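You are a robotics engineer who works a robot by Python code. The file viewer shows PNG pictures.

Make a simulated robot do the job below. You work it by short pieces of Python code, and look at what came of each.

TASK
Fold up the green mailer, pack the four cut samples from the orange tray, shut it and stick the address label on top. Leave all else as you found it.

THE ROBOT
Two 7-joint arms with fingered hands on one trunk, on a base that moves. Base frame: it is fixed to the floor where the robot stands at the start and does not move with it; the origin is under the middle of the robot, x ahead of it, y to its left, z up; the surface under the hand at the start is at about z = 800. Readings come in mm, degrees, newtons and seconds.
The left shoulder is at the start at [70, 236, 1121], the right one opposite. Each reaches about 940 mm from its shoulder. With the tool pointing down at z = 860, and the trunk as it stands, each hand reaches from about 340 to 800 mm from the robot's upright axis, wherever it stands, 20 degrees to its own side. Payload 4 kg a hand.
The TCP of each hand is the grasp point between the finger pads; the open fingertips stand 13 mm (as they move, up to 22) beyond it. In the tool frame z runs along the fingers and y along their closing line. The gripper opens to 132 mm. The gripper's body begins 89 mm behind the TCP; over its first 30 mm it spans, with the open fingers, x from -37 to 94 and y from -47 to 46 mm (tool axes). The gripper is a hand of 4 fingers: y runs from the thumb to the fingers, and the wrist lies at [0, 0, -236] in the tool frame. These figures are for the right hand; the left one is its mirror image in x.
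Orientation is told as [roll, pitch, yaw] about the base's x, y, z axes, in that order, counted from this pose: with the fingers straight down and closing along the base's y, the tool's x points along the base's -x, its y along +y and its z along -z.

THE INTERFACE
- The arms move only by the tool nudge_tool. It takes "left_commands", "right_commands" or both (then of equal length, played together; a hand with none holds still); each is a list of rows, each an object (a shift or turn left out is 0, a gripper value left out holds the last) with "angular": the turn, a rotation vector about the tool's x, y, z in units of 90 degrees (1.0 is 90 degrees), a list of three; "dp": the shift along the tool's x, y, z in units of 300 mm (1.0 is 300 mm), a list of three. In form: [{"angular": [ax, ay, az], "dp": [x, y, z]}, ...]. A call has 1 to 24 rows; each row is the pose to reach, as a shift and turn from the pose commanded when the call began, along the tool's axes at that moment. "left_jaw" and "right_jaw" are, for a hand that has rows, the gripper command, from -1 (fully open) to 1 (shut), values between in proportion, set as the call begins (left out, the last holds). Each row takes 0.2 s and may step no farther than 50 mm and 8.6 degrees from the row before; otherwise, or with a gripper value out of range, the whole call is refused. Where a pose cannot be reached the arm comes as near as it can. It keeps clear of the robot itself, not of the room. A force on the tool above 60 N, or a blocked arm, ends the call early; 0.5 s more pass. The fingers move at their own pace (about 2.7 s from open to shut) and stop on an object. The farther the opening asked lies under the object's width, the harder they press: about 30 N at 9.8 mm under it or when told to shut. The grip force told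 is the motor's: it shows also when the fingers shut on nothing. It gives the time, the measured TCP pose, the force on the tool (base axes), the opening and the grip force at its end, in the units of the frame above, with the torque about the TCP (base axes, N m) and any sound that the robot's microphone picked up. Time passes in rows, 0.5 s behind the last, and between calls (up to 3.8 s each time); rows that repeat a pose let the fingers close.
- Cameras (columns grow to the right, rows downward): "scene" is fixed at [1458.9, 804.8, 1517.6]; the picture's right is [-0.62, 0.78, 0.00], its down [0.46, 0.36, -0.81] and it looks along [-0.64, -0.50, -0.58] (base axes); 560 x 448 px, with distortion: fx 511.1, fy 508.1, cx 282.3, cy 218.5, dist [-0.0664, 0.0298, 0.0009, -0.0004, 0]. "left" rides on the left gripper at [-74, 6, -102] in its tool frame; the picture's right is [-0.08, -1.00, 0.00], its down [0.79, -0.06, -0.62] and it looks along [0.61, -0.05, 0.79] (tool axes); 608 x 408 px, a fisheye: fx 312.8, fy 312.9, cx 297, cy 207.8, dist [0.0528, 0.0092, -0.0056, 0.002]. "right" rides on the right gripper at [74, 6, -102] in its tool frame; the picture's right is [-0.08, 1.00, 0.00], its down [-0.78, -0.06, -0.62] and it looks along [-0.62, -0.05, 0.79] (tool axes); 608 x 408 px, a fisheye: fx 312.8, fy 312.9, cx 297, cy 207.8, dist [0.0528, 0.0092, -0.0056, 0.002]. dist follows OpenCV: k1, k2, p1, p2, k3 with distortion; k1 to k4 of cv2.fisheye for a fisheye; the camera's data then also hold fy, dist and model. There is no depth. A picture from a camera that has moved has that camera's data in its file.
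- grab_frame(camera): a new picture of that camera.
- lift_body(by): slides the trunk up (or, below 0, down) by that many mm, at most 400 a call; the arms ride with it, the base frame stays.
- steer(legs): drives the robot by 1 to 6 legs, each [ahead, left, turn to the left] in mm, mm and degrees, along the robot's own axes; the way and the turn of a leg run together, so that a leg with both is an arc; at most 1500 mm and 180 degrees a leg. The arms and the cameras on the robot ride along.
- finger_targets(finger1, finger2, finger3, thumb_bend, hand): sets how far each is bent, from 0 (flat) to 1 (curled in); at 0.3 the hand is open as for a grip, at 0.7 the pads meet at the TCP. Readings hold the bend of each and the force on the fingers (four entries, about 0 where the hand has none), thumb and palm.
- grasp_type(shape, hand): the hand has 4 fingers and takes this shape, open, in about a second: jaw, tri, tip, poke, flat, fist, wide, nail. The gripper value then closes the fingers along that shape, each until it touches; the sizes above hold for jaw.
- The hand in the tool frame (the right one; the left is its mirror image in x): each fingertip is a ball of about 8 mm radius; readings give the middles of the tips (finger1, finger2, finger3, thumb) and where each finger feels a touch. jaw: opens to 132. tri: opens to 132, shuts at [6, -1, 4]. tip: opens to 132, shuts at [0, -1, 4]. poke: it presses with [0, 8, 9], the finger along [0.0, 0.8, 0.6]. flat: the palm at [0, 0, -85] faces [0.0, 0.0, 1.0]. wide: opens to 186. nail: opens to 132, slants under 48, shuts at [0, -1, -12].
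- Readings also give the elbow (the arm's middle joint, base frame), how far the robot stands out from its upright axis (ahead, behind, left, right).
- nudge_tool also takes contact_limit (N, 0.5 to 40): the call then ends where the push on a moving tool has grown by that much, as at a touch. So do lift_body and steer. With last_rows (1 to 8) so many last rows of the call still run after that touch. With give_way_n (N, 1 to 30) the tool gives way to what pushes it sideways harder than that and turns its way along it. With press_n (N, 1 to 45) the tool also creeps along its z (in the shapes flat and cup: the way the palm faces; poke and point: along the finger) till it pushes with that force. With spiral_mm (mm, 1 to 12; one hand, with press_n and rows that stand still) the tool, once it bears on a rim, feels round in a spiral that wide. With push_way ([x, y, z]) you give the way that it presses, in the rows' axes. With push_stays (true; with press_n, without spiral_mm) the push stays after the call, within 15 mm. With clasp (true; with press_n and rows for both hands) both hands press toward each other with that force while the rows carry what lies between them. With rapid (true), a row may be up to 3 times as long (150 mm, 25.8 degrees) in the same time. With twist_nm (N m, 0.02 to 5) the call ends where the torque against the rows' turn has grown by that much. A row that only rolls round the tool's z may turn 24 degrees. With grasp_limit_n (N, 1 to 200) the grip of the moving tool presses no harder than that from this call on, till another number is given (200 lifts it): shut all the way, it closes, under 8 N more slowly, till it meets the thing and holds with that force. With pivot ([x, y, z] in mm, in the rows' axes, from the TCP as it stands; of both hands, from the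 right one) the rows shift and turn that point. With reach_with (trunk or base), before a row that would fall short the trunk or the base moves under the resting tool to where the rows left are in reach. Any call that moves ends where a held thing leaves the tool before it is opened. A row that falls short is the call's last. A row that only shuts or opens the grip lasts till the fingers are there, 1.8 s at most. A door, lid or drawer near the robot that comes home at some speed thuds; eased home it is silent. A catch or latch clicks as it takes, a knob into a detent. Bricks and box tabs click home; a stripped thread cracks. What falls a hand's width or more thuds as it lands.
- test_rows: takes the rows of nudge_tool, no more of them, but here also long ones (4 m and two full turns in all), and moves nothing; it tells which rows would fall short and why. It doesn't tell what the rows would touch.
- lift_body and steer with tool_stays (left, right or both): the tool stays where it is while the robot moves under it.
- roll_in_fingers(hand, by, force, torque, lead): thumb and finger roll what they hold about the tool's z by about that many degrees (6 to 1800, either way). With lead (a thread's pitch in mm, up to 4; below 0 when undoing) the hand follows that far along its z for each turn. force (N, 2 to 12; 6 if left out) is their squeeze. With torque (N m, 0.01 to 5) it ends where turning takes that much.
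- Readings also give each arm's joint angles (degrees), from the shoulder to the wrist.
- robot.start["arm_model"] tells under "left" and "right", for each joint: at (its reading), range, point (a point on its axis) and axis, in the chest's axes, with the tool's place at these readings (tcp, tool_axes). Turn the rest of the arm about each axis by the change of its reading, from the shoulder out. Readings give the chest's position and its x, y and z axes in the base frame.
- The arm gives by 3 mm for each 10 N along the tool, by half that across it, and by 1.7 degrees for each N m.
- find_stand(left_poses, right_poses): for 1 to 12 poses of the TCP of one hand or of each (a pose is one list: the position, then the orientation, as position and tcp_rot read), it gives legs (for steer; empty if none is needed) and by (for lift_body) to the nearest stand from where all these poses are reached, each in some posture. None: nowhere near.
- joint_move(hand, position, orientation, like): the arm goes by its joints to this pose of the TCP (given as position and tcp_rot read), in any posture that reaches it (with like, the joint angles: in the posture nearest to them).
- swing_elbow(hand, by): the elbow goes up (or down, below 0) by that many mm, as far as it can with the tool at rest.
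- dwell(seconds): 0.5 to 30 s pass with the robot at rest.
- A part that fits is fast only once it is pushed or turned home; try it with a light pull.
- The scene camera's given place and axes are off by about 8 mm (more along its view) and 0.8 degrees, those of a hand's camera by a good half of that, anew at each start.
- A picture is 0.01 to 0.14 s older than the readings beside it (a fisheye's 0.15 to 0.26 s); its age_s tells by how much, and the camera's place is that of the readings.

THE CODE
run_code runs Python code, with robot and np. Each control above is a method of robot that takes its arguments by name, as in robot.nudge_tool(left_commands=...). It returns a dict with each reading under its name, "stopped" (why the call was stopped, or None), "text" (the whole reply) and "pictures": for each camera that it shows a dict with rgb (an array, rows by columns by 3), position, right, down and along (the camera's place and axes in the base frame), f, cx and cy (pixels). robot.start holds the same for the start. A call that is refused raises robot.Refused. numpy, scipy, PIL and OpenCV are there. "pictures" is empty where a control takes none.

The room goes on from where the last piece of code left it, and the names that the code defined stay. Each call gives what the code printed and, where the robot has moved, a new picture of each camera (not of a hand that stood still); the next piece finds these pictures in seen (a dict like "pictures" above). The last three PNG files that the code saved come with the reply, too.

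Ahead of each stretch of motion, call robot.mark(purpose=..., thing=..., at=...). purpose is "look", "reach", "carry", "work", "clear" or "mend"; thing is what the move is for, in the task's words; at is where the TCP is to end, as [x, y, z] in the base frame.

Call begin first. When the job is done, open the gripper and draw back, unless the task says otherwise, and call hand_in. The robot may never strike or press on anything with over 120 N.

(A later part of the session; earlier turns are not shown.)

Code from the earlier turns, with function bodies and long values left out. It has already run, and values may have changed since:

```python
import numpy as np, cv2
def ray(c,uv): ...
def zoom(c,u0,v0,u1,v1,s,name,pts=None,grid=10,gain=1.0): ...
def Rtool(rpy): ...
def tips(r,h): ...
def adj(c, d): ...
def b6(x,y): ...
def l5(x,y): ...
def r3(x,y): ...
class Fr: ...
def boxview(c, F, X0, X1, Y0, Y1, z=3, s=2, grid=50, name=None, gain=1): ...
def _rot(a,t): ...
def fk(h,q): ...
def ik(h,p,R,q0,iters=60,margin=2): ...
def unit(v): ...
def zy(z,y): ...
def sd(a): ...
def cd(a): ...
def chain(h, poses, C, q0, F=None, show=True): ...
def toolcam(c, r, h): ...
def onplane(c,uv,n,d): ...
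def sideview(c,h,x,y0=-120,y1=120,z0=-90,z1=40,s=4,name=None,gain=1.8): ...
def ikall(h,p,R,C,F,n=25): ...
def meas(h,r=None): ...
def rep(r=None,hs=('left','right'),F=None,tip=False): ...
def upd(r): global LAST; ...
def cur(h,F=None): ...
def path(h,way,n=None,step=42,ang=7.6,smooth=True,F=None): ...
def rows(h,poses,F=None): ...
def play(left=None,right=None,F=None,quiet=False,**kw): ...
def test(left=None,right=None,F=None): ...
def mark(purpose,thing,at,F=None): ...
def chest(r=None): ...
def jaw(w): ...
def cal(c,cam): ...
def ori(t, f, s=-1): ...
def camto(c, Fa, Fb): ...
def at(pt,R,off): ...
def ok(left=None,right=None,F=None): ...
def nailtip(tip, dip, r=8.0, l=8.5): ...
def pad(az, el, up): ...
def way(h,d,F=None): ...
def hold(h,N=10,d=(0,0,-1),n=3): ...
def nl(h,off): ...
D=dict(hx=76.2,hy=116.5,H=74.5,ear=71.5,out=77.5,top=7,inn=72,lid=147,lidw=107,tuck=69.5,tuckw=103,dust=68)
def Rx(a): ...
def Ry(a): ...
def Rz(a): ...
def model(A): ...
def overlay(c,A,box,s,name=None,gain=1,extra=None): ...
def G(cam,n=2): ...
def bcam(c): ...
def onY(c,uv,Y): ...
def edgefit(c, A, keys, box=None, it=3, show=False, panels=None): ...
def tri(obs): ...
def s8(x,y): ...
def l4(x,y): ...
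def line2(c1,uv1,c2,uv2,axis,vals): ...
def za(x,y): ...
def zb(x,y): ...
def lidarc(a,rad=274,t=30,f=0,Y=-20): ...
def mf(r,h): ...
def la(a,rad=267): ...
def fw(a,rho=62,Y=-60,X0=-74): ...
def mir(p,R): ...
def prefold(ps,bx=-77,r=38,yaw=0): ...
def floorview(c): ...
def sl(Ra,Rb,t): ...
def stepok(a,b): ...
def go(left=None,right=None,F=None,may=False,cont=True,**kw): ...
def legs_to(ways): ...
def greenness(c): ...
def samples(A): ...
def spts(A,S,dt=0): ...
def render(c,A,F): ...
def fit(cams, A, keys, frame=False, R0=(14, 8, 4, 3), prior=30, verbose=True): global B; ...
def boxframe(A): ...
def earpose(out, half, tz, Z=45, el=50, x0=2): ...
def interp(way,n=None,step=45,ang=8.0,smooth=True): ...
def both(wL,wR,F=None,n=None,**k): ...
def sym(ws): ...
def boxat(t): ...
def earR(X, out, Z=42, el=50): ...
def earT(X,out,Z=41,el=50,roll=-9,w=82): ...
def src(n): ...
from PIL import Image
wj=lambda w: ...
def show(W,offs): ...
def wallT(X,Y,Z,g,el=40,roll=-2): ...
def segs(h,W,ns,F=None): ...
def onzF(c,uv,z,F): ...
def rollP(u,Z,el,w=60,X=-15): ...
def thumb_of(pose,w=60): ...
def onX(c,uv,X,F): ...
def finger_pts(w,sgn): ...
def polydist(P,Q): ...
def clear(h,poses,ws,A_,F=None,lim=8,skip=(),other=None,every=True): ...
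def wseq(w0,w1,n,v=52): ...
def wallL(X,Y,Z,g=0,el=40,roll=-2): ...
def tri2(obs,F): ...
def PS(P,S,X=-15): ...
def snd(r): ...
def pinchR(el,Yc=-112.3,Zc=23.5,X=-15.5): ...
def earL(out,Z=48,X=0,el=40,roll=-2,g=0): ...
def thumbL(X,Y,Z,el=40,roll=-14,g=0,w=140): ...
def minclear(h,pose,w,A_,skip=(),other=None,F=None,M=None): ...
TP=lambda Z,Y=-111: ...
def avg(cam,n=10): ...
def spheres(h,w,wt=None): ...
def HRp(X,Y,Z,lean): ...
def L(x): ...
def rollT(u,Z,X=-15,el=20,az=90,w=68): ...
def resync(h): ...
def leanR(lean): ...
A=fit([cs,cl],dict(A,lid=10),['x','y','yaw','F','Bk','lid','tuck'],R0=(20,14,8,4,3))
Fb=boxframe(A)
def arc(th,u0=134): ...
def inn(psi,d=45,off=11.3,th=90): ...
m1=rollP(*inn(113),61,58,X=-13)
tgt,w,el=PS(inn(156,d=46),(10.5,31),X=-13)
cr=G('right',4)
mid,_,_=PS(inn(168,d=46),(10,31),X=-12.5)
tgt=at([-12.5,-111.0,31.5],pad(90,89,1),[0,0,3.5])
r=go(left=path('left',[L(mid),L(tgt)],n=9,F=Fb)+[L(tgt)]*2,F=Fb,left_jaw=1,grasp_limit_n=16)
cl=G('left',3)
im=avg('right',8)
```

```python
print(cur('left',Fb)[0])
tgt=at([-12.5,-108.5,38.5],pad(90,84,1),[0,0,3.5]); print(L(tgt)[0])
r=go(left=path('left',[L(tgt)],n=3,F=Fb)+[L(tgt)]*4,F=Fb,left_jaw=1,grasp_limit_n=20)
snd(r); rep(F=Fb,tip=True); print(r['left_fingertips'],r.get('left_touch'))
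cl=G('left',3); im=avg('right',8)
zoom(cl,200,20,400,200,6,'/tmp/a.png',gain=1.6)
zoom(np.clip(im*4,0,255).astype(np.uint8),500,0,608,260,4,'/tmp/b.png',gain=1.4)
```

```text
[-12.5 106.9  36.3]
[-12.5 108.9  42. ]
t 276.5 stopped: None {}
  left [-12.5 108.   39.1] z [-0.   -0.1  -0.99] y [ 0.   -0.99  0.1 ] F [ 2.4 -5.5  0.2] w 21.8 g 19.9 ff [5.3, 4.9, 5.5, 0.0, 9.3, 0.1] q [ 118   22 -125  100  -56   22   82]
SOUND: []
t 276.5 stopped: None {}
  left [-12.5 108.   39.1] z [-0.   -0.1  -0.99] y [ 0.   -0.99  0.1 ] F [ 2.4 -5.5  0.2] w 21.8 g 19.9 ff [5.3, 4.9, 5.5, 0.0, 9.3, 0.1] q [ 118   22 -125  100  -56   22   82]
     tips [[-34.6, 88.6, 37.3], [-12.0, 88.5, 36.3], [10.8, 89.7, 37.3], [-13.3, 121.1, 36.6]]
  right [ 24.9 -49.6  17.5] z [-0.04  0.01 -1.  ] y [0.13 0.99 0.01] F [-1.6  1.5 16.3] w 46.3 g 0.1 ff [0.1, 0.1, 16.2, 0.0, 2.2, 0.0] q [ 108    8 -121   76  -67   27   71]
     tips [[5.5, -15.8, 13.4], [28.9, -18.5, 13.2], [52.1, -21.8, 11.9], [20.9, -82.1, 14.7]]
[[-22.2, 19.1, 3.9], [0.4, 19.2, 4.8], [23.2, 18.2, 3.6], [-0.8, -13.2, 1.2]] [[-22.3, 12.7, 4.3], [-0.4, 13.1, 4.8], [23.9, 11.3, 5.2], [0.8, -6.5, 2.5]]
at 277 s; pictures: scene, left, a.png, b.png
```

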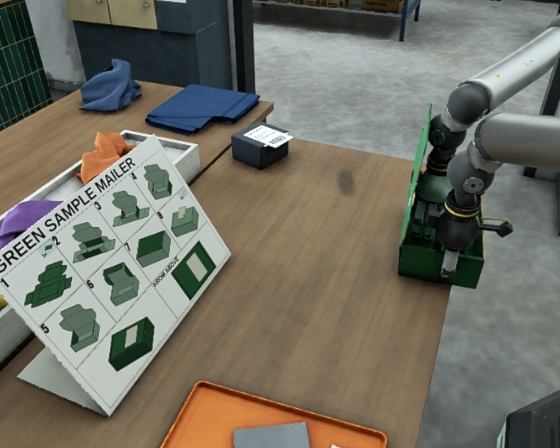

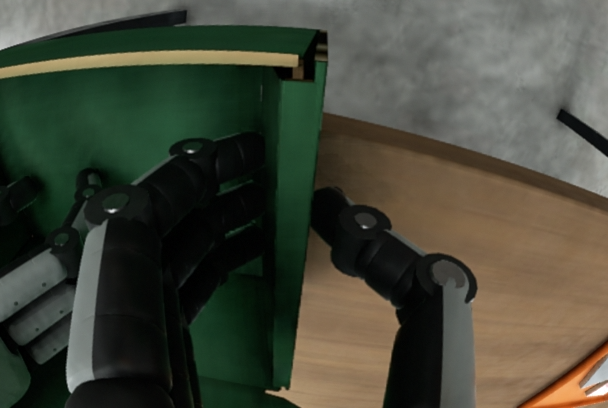

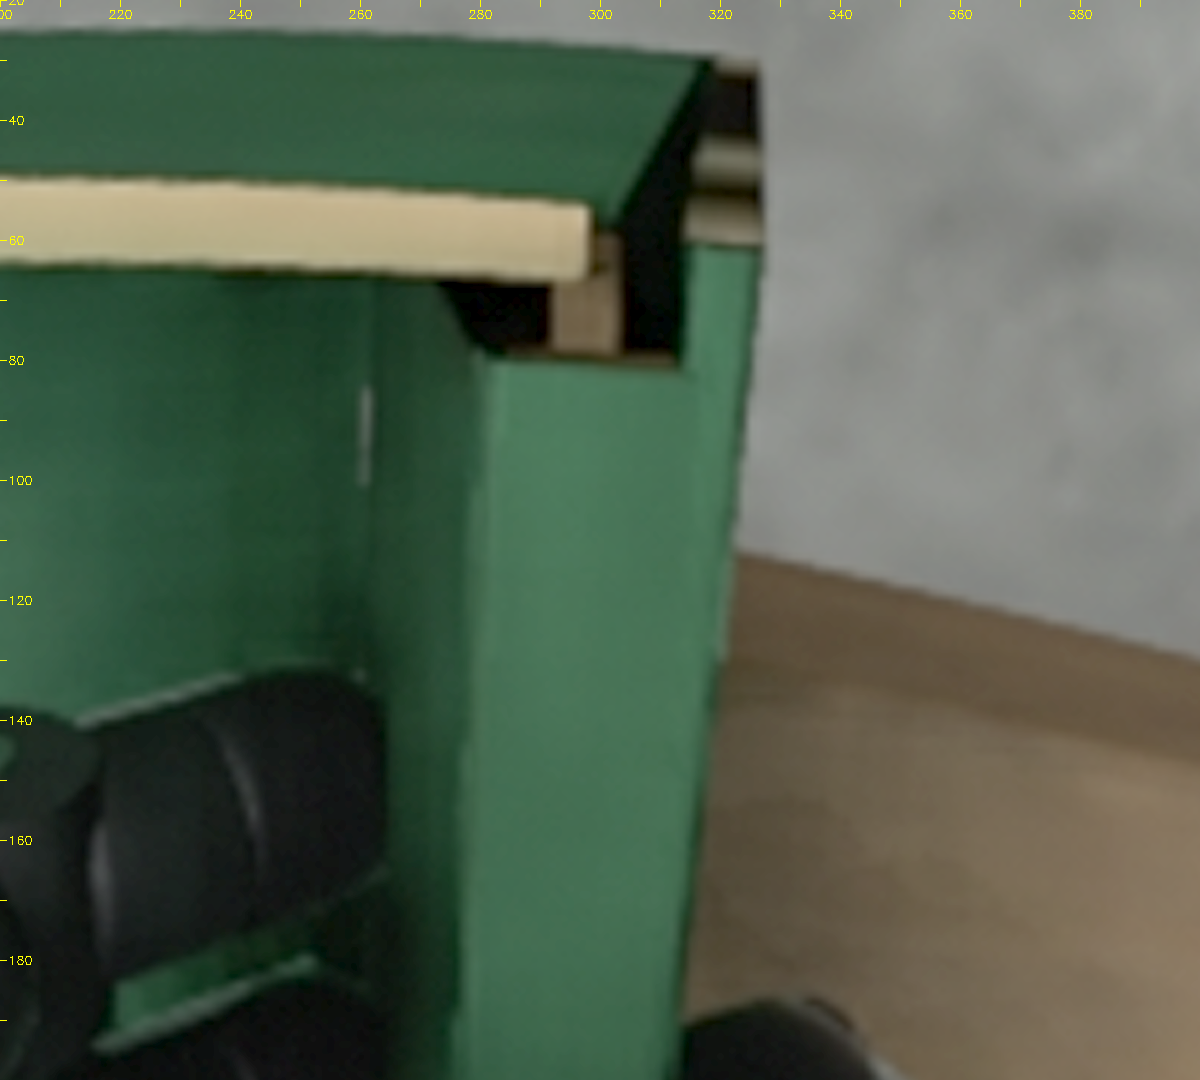

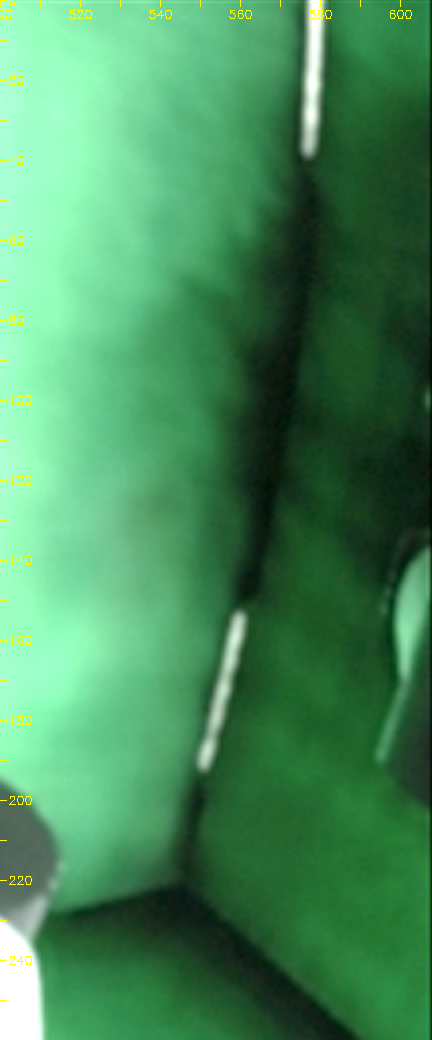

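```python
import inspect
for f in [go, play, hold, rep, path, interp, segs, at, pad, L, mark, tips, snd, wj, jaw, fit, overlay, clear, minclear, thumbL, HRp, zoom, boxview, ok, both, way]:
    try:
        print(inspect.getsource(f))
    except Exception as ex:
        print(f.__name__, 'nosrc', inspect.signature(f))
print(A)
print(D)
```

```text
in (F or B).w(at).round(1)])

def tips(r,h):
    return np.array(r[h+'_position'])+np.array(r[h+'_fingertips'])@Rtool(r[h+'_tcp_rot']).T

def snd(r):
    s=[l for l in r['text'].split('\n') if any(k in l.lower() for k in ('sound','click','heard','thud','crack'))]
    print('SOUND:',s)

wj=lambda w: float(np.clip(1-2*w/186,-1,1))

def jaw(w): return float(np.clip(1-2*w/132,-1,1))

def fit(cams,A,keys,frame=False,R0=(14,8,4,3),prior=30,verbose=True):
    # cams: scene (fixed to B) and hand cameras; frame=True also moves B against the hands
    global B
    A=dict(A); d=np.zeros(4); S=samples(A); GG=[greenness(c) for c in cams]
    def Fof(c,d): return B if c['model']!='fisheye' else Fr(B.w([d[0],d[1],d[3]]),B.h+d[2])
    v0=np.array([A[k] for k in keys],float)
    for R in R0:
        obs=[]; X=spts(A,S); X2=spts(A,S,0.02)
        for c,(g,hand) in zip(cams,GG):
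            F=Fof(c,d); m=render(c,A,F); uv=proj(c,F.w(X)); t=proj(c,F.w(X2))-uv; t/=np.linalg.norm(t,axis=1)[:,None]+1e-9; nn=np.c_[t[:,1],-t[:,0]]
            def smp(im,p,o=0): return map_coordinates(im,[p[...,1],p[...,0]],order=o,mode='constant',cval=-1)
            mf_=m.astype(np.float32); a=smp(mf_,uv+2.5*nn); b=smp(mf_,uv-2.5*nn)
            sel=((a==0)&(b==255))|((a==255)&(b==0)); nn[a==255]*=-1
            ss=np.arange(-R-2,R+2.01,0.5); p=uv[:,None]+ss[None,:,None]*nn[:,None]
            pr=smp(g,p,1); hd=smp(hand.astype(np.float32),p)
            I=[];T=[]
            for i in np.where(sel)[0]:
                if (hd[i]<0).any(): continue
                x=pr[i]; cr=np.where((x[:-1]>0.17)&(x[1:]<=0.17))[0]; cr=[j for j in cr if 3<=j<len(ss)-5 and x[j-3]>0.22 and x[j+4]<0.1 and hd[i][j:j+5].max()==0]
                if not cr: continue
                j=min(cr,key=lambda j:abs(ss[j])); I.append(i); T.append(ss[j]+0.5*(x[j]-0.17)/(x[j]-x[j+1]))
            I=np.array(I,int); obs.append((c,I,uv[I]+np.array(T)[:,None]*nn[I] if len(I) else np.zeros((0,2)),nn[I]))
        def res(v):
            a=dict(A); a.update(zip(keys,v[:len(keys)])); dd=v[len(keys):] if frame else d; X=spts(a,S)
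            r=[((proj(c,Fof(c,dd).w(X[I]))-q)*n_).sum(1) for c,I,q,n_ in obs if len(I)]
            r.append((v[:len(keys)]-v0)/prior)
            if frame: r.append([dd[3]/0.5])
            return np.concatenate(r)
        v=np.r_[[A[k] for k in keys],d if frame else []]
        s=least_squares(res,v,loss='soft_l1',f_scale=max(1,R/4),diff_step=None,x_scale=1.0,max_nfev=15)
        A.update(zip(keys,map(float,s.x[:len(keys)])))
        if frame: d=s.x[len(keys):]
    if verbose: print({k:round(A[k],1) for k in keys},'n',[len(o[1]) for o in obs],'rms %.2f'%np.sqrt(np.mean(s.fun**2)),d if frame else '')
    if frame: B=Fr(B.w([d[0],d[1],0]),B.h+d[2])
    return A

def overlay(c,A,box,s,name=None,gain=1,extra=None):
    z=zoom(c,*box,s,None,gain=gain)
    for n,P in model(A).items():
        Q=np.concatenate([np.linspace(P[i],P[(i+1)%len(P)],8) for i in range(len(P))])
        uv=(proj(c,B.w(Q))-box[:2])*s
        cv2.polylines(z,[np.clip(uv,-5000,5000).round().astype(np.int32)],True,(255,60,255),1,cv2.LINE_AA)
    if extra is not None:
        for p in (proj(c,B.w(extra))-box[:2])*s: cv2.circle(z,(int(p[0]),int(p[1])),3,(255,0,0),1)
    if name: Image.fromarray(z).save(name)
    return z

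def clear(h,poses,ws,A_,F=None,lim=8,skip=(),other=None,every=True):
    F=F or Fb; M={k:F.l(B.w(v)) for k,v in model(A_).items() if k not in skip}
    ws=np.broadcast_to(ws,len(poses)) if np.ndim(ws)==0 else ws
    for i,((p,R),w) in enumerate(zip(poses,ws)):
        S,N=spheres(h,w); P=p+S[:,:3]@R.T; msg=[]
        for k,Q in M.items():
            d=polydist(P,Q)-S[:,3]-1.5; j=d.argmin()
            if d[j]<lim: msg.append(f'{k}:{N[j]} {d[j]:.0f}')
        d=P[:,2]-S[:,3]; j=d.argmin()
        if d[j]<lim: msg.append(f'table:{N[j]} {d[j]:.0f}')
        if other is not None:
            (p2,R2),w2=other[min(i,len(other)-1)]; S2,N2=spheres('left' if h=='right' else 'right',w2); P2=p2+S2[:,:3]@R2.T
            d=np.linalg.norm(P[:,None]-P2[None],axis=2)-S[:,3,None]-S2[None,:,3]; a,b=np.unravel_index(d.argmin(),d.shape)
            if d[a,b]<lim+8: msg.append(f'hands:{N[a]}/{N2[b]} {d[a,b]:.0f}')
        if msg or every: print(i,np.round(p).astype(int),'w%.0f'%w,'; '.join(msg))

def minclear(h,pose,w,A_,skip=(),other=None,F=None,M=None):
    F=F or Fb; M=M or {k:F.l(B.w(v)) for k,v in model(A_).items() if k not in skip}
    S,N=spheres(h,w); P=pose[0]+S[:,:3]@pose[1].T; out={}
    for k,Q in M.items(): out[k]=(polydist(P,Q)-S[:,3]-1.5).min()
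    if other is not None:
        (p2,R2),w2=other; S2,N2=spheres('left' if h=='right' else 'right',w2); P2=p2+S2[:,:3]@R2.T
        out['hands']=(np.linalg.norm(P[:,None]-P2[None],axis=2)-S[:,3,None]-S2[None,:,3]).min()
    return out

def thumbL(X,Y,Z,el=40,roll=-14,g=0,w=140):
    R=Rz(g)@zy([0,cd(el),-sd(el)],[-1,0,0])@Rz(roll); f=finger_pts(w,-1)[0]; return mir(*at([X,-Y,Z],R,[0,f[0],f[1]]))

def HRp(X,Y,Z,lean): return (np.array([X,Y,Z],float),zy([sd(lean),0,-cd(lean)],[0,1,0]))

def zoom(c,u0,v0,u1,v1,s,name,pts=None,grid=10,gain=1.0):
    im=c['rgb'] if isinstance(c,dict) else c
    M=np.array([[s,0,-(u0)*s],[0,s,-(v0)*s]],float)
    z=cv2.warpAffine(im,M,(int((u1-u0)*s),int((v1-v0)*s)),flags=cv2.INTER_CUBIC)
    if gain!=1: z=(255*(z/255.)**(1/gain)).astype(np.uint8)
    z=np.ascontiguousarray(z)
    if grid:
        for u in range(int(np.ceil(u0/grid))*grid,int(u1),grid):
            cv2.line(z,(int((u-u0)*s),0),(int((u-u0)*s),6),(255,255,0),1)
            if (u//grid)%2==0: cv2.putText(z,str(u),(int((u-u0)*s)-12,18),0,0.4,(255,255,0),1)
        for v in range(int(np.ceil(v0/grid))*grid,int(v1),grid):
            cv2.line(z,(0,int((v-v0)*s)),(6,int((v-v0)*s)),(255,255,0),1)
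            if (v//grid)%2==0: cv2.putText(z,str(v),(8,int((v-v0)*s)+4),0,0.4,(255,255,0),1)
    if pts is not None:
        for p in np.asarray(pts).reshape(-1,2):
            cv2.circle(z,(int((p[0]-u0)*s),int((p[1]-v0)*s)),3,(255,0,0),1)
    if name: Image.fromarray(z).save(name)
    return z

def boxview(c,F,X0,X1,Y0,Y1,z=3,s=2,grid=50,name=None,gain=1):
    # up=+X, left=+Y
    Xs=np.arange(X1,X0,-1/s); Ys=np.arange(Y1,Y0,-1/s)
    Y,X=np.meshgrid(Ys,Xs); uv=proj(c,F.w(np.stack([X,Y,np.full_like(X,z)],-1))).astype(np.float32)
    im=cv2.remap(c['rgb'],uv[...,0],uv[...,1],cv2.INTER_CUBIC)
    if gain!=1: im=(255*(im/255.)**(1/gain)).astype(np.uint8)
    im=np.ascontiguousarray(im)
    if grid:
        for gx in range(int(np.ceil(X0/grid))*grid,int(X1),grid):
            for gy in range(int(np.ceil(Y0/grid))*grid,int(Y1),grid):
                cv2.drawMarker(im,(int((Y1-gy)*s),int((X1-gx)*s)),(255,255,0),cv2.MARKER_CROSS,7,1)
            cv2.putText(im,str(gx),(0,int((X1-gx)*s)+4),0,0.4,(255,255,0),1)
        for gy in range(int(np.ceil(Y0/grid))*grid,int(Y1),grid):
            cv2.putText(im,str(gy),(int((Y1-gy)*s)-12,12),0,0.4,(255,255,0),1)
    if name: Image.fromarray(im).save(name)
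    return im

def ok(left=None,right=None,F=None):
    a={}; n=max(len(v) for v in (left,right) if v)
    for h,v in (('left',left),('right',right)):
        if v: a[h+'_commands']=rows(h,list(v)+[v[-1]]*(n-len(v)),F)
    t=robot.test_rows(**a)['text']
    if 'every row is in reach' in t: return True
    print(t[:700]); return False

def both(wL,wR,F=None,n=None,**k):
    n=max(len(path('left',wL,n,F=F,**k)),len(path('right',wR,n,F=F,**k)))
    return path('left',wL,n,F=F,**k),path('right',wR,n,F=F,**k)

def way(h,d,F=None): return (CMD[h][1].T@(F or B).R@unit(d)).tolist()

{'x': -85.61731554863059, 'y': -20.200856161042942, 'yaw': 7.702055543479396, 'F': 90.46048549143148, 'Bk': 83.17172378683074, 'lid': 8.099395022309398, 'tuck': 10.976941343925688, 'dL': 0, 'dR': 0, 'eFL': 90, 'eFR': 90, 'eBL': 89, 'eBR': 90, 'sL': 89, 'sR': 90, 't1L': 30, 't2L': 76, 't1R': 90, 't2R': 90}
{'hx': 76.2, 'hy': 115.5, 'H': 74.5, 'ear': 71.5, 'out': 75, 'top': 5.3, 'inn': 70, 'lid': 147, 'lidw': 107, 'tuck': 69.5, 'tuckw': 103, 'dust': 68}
at 277 s; pictures: none, as the robot has not moved
```

```python
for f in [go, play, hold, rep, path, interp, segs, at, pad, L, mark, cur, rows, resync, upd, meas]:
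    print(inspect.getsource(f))
cs=avg('scene',6); cl=avg('left',4); cr=avg('right',4)
zoom(cs,150,40,400,240,4,'s.png',gain=1.3)
Image.fromarray(cl['rgb']).resize((1216,816),Image.BICUBIC).save('l.png')
Image.fromarray(cr['rgb']).resize((1216,816),Image.BICUBIC).save('r.png')
```

```text
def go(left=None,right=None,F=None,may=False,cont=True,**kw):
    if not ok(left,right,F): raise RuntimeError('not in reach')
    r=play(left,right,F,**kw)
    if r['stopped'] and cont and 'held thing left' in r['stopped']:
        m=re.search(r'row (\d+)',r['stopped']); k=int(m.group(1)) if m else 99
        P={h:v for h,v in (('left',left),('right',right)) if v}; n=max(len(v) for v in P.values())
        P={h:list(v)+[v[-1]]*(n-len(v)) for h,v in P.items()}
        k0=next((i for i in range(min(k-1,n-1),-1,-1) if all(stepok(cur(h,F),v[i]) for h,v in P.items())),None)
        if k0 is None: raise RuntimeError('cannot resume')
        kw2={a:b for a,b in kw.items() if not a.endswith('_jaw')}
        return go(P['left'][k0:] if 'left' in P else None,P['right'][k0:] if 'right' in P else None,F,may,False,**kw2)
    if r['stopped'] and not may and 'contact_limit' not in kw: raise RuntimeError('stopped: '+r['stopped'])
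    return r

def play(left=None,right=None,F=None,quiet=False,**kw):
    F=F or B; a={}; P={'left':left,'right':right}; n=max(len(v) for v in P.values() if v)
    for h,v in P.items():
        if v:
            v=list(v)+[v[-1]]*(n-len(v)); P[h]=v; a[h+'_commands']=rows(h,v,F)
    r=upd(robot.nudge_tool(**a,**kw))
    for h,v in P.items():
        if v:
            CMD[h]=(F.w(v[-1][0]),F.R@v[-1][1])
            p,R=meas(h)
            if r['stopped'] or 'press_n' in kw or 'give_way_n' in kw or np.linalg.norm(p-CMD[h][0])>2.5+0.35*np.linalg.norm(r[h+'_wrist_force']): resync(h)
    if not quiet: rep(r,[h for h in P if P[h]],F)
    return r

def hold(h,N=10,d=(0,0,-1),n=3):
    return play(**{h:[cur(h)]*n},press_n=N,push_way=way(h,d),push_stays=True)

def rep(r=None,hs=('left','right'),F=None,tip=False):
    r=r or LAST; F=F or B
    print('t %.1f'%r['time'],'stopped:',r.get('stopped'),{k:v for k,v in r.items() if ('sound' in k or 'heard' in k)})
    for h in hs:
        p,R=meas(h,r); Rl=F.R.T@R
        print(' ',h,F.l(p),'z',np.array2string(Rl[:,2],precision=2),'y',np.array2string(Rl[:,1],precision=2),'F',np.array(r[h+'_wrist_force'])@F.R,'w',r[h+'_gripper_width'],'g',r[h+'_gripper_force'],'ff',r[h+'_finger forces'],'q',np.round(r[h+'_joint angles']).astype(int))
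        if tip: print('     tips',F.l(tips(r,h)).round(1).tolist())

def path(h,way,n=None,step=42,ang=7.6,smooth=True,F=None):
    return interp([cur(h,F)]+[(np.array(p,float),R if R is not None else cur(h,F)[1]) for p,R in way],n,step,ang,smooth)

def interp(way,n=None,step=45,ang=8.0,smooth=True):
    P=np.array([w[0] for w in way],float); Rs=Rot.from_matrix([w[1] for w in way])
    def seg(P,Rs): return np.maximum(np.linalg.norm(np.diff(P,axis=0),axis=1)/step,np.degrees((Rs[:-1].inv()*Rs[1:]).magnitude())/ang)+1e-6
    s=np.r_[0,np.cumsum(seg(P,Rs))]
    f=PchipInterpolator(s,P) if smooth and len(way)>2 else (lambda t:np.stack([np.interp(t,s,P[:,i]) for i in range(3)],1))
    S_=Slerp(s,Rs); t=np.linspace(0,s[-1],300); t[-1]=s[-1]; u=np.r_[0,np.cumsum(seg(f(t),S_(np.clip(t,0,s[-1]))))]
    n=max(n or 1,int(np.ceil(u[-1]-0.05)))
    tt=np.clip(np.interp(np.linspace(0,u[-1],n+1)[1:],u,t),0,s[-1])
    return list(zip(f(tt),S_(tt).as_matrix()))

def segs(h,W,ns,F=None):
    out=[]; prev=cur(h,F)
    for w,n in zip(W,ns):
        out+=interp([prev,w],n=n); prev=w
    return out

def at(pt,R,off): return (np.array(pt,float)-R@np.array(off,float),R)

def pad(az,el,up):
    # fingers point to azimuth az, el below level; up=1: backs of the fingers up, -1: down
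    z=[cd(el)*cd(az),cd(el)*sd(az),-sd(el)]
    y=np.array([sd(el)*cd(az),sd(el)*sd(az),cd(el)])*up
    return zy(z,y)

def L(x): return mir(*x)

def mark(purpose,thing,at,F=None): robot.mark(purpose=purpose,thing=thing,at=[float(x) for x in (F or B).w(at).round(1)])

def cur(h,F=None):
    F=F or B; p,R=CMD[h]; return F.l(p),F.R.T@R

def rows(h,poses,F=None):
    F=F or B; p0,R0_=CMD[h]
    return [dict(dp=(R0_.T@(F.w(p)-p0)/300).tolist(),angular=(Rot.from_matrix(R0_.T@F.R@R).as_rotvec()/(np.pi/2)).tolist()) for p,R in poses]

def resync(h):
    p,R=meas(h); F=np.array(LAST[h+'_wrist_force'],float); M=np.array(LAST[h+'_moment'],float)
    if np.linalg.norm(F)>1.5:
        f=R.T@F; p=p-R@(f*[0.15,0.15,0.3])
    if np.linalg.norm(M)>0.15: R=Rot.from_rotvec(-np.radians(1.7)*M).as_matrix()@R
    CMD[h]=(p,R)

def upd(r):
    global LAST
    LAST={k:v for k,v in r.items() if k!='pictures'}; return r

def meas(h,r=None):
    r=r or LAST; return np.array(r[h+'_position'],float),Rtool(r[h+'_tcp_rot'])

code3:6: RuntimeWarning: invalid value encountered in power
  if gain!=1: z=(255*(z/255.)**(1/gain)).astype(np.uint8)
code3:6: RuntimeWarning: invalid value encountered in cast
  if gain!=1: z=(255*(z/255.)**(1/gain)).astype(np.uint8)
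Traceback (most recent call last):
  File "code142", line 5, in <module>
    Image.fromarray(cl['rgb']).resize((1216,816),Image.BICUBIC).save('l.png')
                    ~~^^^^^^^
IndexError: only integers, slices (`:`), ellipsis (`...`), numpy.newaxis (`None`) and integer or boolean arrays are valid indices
at 277 s; pictures: s.png
```

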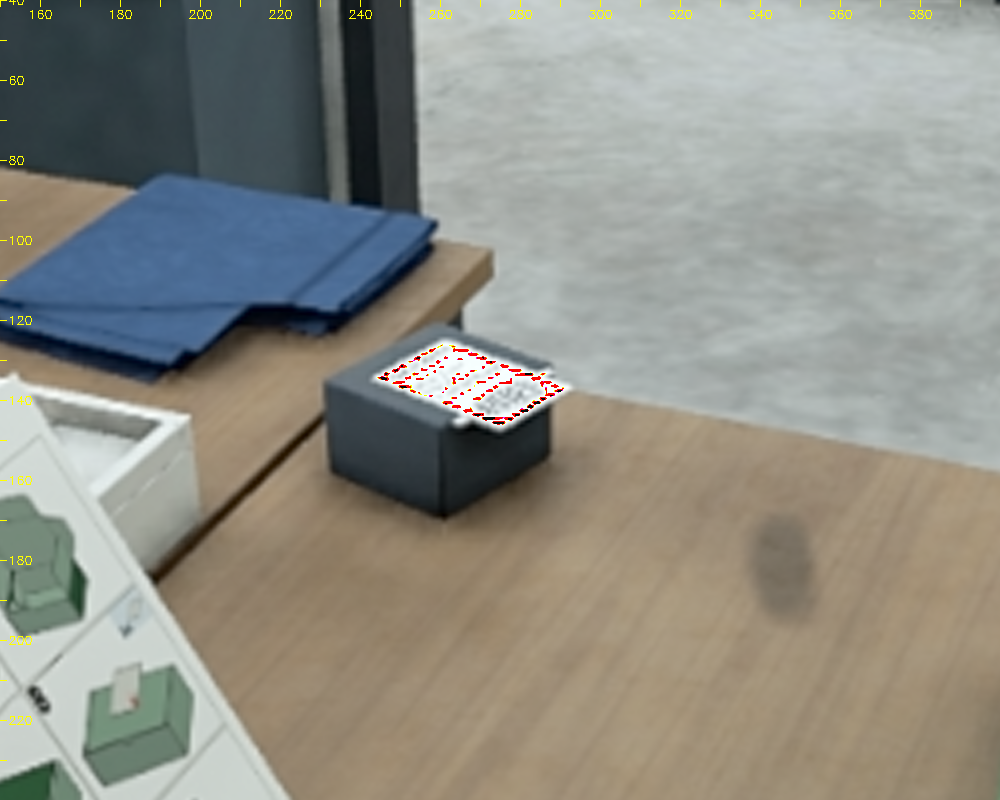

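```python
cs=G('scene',6); cl=G('left',4); cr=G('right',4)
Image.fromarray(cs['rgb']).resize((1120,896),Image.BICUBIC).save('s.png')
Image.fromarray(cl['rgb']).resize((1216,816),Image.BICUBIC).save('l.png')
Image.fromarray(cr['rgb']).resize((1216,816),Image.BICUBIC).save('r.png')
rep(F=Fb,tip=True)
```

```text
t 276.5 stopped: None {}
  left [-12.5 108.   39.1] z [-0.   -0.1  -0.99] y [ 0.   -0.99  0.1 ] F [ 2.4 -5.5  0.2] w 21.8 g 19.9 ff [5.3, 4.9, 5.5, 0.0, 9.3, 0.1] q [ 118   22 -125  100  -56   22   82]
     tips [[-34.6, 88.6, 37.3], [-12.0, 88.5, 36.3], [10.8, 89.7, 37.3], [-13.3, 121.1, 36.6]]
  right [ 24.9 -49.6  17.5] z [-0.04  0.01 -1.  ] y [0.13 0.99 0.01] F [-1.6  1.5 16.3] w 46.3 g 0.1 ff [0.1, 0.1, 16.2, 0.0, 2.2, 0.0] q [ 108    8 -121   76  -67   27   71]
     tips [[5.5, -15.8, 13.4], [28.9, -18.5, 13.2], [52.1, -21.8, 11.9], [20.9, -82.1, 14.7]]
at 277 s; pictures: s.png, l.png, r.png
```

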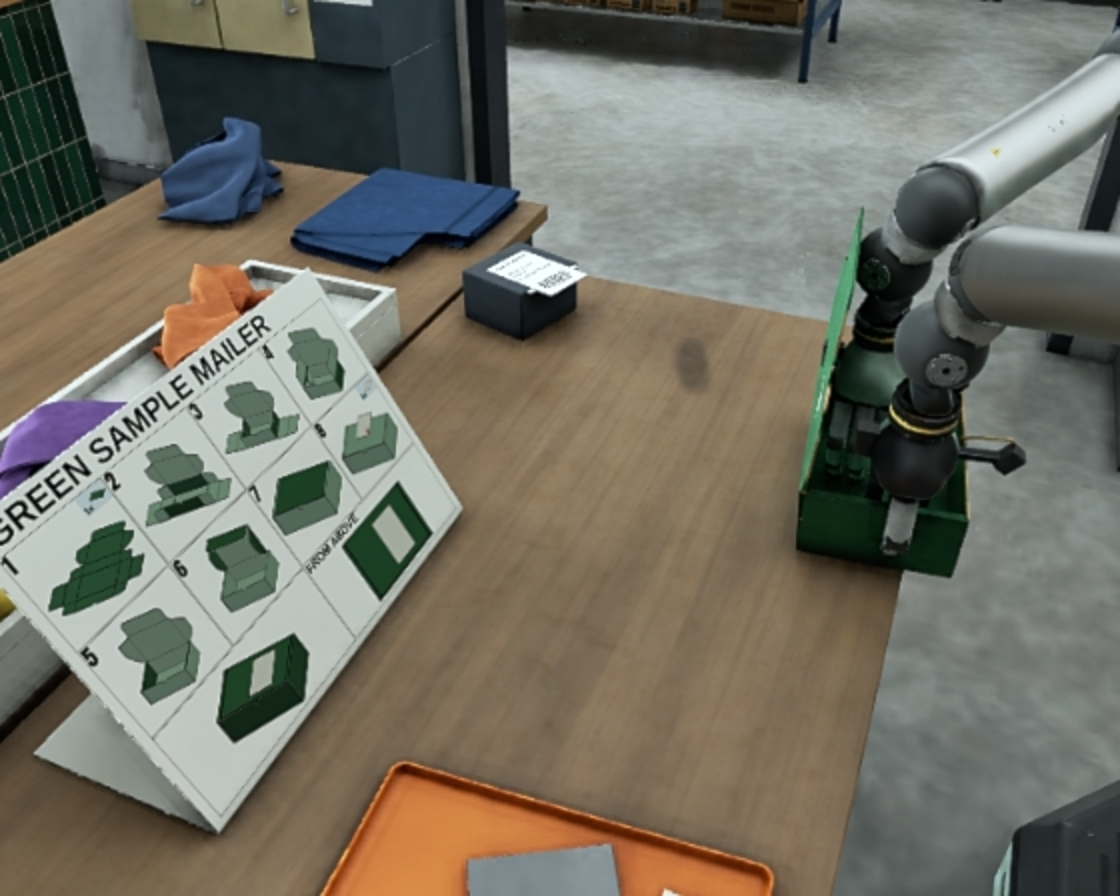

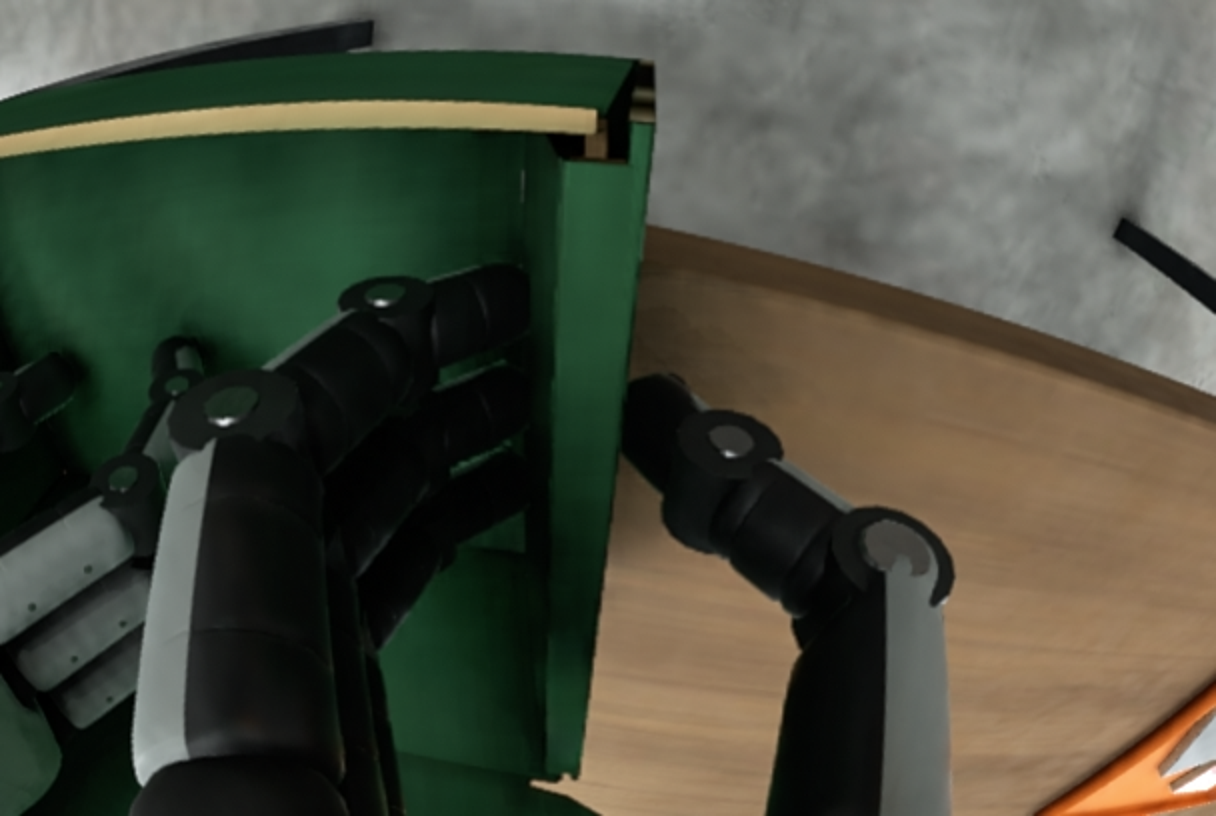

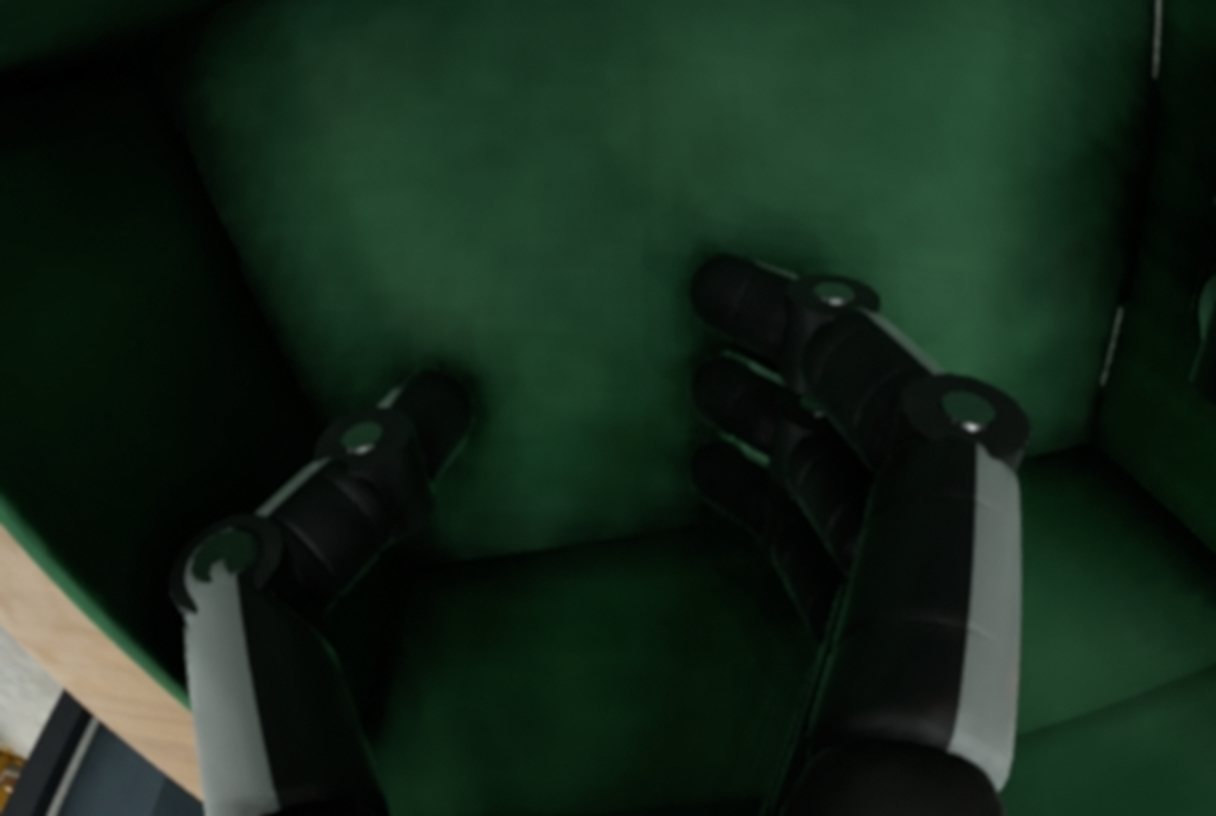

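```python
cr=G('right',10); cl=G('left',10)
for uv in [(579,2),(578,38),(560,155),(552,191),(548,224),(520,228)]:
    print(uv,onzF(cr,uv,4,Fb).round(1))
zoom(cr,480,0,608,300,4,'r.png',gain=2.2)
zoom(cl,200,20,360,408,3,'l.png',gain=2.2)
boxview(cr,Fb,-100,100,-130,130,z=3,s=4,grid=20,name='b.png',gain=2.2);
```

```text
(579, 2) [[-45.1  92.7   4. ]]
(578, 38) [[-29.   93.7   4. ]]
(560, 155) [[31.  94.7  4. ]]
(552, 191) [[54.1 96.   4. ]]
(548, 224) [[ 79.6 101.5   4. ]]
(520, 228) [[77.6 79.4  4. ]]
at 277 s; pictures: r.png, l.png, b.png
```

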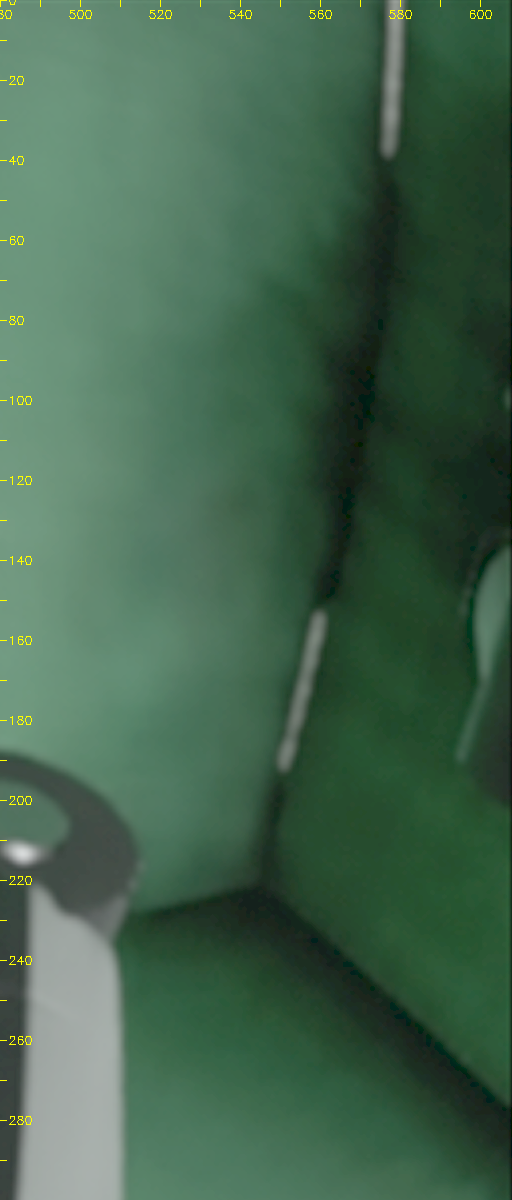

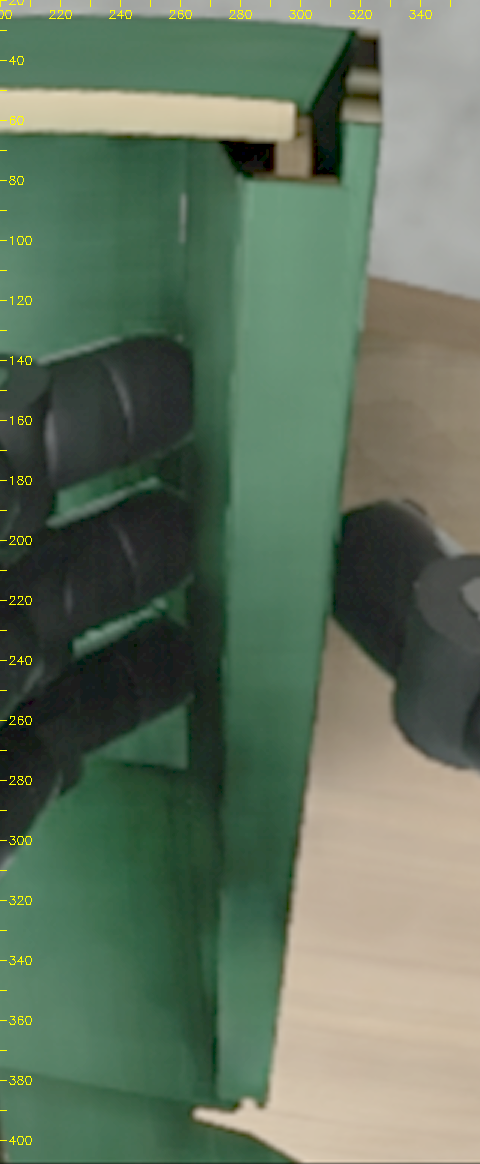

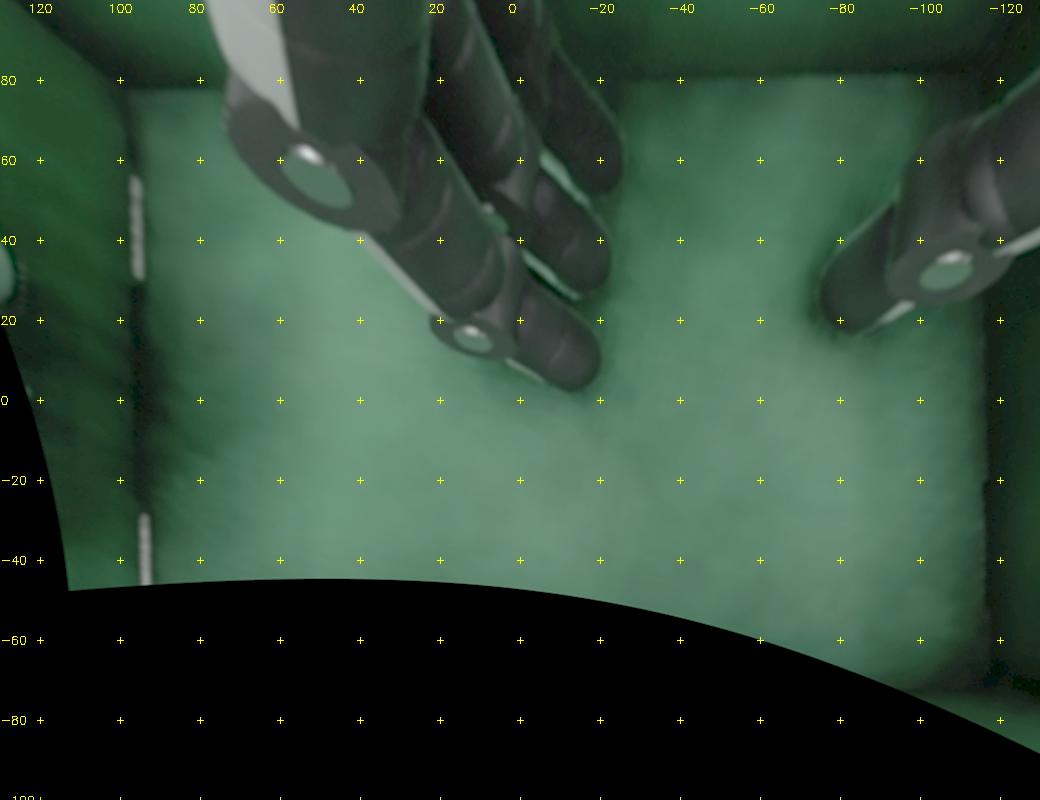

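```python
for nm,uv,z in [('tab',(261,85),4),('tab',(261,100),4),('foot back',(262,275),5),('strip in F',(281,80),80),('strip out F',(313,80),80),('strip in B',(272,388),80),('strip out B',(288,388),80),('outer top F',(327,60),78),('front wall end',(298,60),78),('ear in',(291,72),76),('ear out',(303,72),76)]:
    print(nm,onzF(cl,uv,z,Fb).round(1))
print(Fb.l(cl['position']),Fb.l(cr['position']))
# triangulate the front tab's back end
print(tri2([(cl,(261,100)),(cr,(578,38))],Fb))
zoom(cl,230,20,340,150,8,'l.png',gain=2.2);
```

```text
tab [[-53.5  86.6   4. ]]
tab [[-46.5  86.8   4. ]]
foot back [[70.  89.6  5. ]]
strip in F [[-76.5 105.2  80. ]]
strip out F [[-77.2 111.1  80. ]]
strip in B [[ 70.3 107.8  80. ]]
strip out B [[ 67.  115.8  80. ]]
outer top F [[-80.9 113.3  78. ]]
front wall end [[-80.3 107.9  78. ]]
ear in [[-77.3 106.5  76. ]]
ear out [[-77.6 108.9  76. ]]
[-91.8 112.8 138.3] [-49.1 -28.8 124.5]
[-38.1  87.9   6. ]
at 277 s; pictures: l.png
```

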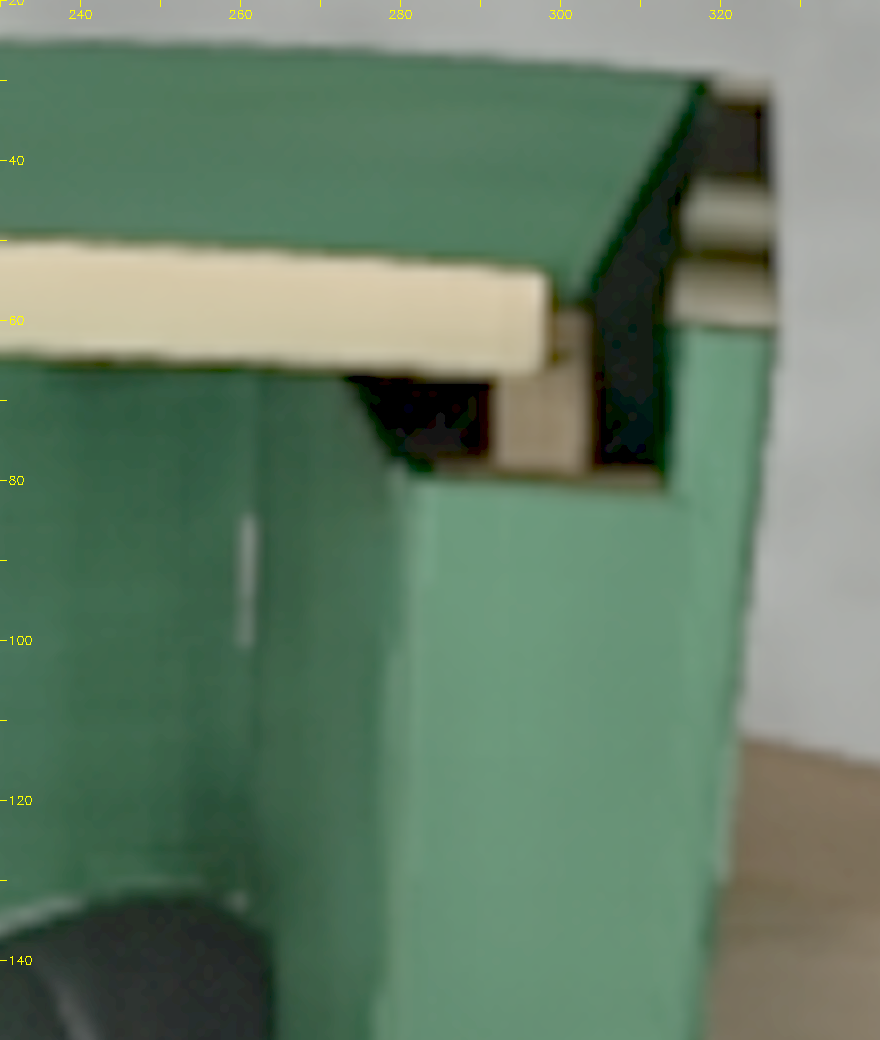

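```python
p0,R0=cur('left',Fb); piv=np.array([-12.5,114,39.5])
def rock(p0,R0,piv,a,d=(0,0,0)):
    Q=Rx(a); return (piv+Q@(p0-piv)+np.array(d,float),Q@R0)
print((Rx(-10)@R0)[:,1:].T)
P=[rock(p0,R0,piv,-2.5*k,(0,0.5*k,-0.25*k)) for k in range(1,5)]
A2=dict(A,sL=90,t1L=90,t2L=78)
clear('left',P,22,A2,other=[(cur('right',Fb),46)])
mark('work','green mailer left inner wall',P[-1][0],Fb)
r=go(left=P+[P[-1]]*5,F=Fb,left_jaw=1,grasp_limit_n=200); snd(r); rep(F=Fb,tip=True)
```

```text
[[ 0.  -1.   0.3]
 [ 0.  -0.3 -1. ]]
0 [-12 109  42] w22 eFL:th.0 6; sL:th.0 4; iL:f1.0 3
1 [-12 110  42] w22 eFL:th.0 6; sL:th.0 4; iL:f3.0 3
2 [-12 111  42] w22 eFL:th.0 6; sL:th.0 5; iL:f1.0 2
3 [-12 111  42] w22 eFL:th.0 6; sL:th.0 5; iL:f2.0 2
t 278.4 stopped: None {}
  left [-14.4 113.2  38.5] z [-0.   -0.27 -0.96] y [ 0.01 -0.96  0.27] F [ 4.2 -3.5 -1. ] w 13.4 g 29.8 ff [8.3, 7.3, 7.6, 0.0, 18.9, 0.0] q [ 116   31 -124  103  -50   20   79]
SOUND: []
t 278.4 stopped: None {}
  left [-14.4 113.2  38.5] z [-0.   -0.27 -0.96] y [ 0.01 -0.96  0.27] F [ 4.2 -3.5 -1. ] w 13.4 g 29.8 ff [8.3, 7.3, 7.6, 0.0, 18.9, 0.0] q [ 116   31 -124  103  -50   20   79]
     tips [[-37.1, 99.4, 37.7], [-13.9, 99.5, 37.9], [8.7, 100.2, 38.0], [-13.5, 120.9, 35.7]]
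  right [ 24.9 -49.2  17.7] z [-0.04  0.01 -1.  ] y [0.12 0.99 0.01] F [-2.9  0.9 16.7] w 46.5 g 0.0 ff [0.1, 0.1, 17.3, 0.1, 1.8, 0.0] q [ 108    8 -121   76  -66   27   70]
     tips [[5.3, -15.6, 13.6], [28.7, -18.1, 13.4], [52.0, -21.3, 12.2], [20.8, -81.1, 14.3]]
at 278 s; pictures: scene, left
```

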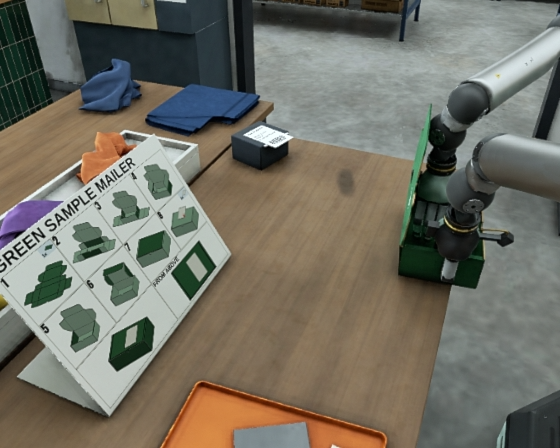

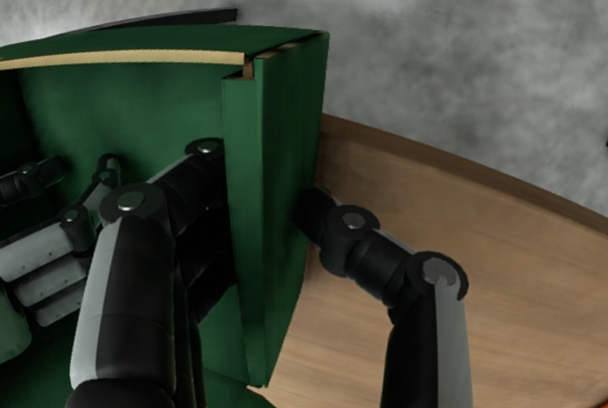

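```python
print(r['text'][-1500:])
cr=G('right',10); cl=G('left',10)
zoom(cr,480,0,608,300,4,'r.png',gain=2.2)
zoom(cl,190,20,350,408,3,'l.png',gain=2.2)
boxview(cr,Fb,-100,100,-130,130,z=3,s=4,grid=20,name='b.png',gain=2.2);
```

```text
left_wrist_force: [-1.7, -5.2, -1.0]
left_mean force: [-2.53, -4.49, -0.1]
left_moment: [0.06, -0.03, 0.02]
left_gripper_width: 13.4
left_gripper_force: 29.8
left_shape: wide
left_bend: [0.67, 0.67, 0.68, 0.68]
left_finger forces: [8.3, 7.3, 7.6, 0.0, 18.9, 0.0]
left_fingertips: [[-22.8, 12.9, 4.4], [0.4, 13.0, 4.2], [23.0, 12.5, 3.9], [0.9, -8.2, 0.6]]
left_touch: [[-23.1, 8.4, 3.1], [0.3, 8.5, 2.4], [23.0, 6.2, 4.3], [0.2, -1.6, 2.1]]
left_joint angles: [115.6, 31.0, -123.6, 103.3, -50.1, 20.2, 79.4]
left_elbow: [904.9, 823.8, 1240.4]
right_position: [546.6, 463.2, 817.7]
right_tcp_rot: [0.5, 2.2, -74.9]
right_wrist_force: [-0.3, 3.0, 16.7]
right_mean force: [0.04, 3.04, 16.64]
right_still pressing with: 16
right_moment: [-0.3, -0.57, 0.12]
right_gripper_width: 46.5
right_gripper_force: 0.0
right_shape: wide
right_bend: [0.56, 0.56, 0.56, 0.56]
right_finger forces: [0.1, 0.1, 17.3, 0.1, 1.8, 0.0]
right_fingertips: [[23.4, 30.9, 5.3], [-0.1, 31.3, 4.6], [-23.6, 31.0, 4.9], [-0.1, -32.2, 3.1]]
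right_touch: [-, -, [-28.0, 31.4, 13.8], [-0.9, -66.5, -45.6]]
right_joint angles: [108.5, 8.1, -121.2, 76.1, -66.5, 26.6, 70.5]
right_elbow: [302.8, 583.5, 1216.1]
left joints allow a turn about the tool's z of: [260.0, -100.0]
trunk travel left (down, up): [-601.0, 339.0]
robot x, y, heading: [420.6, 1048.1, -72.4]
stands out: [655.0, 288.0, 473.0, 339.0]
chest position: [423.3, 1044.3, 1120.5]
chest axes: [[0.3025, -0.9532, -0.0029], [0.9532, 0.3025, -0.0003], [0.0012, -0.0027, 1.0]]
at 278 s; pictures: r.png, l.png, b.png
```

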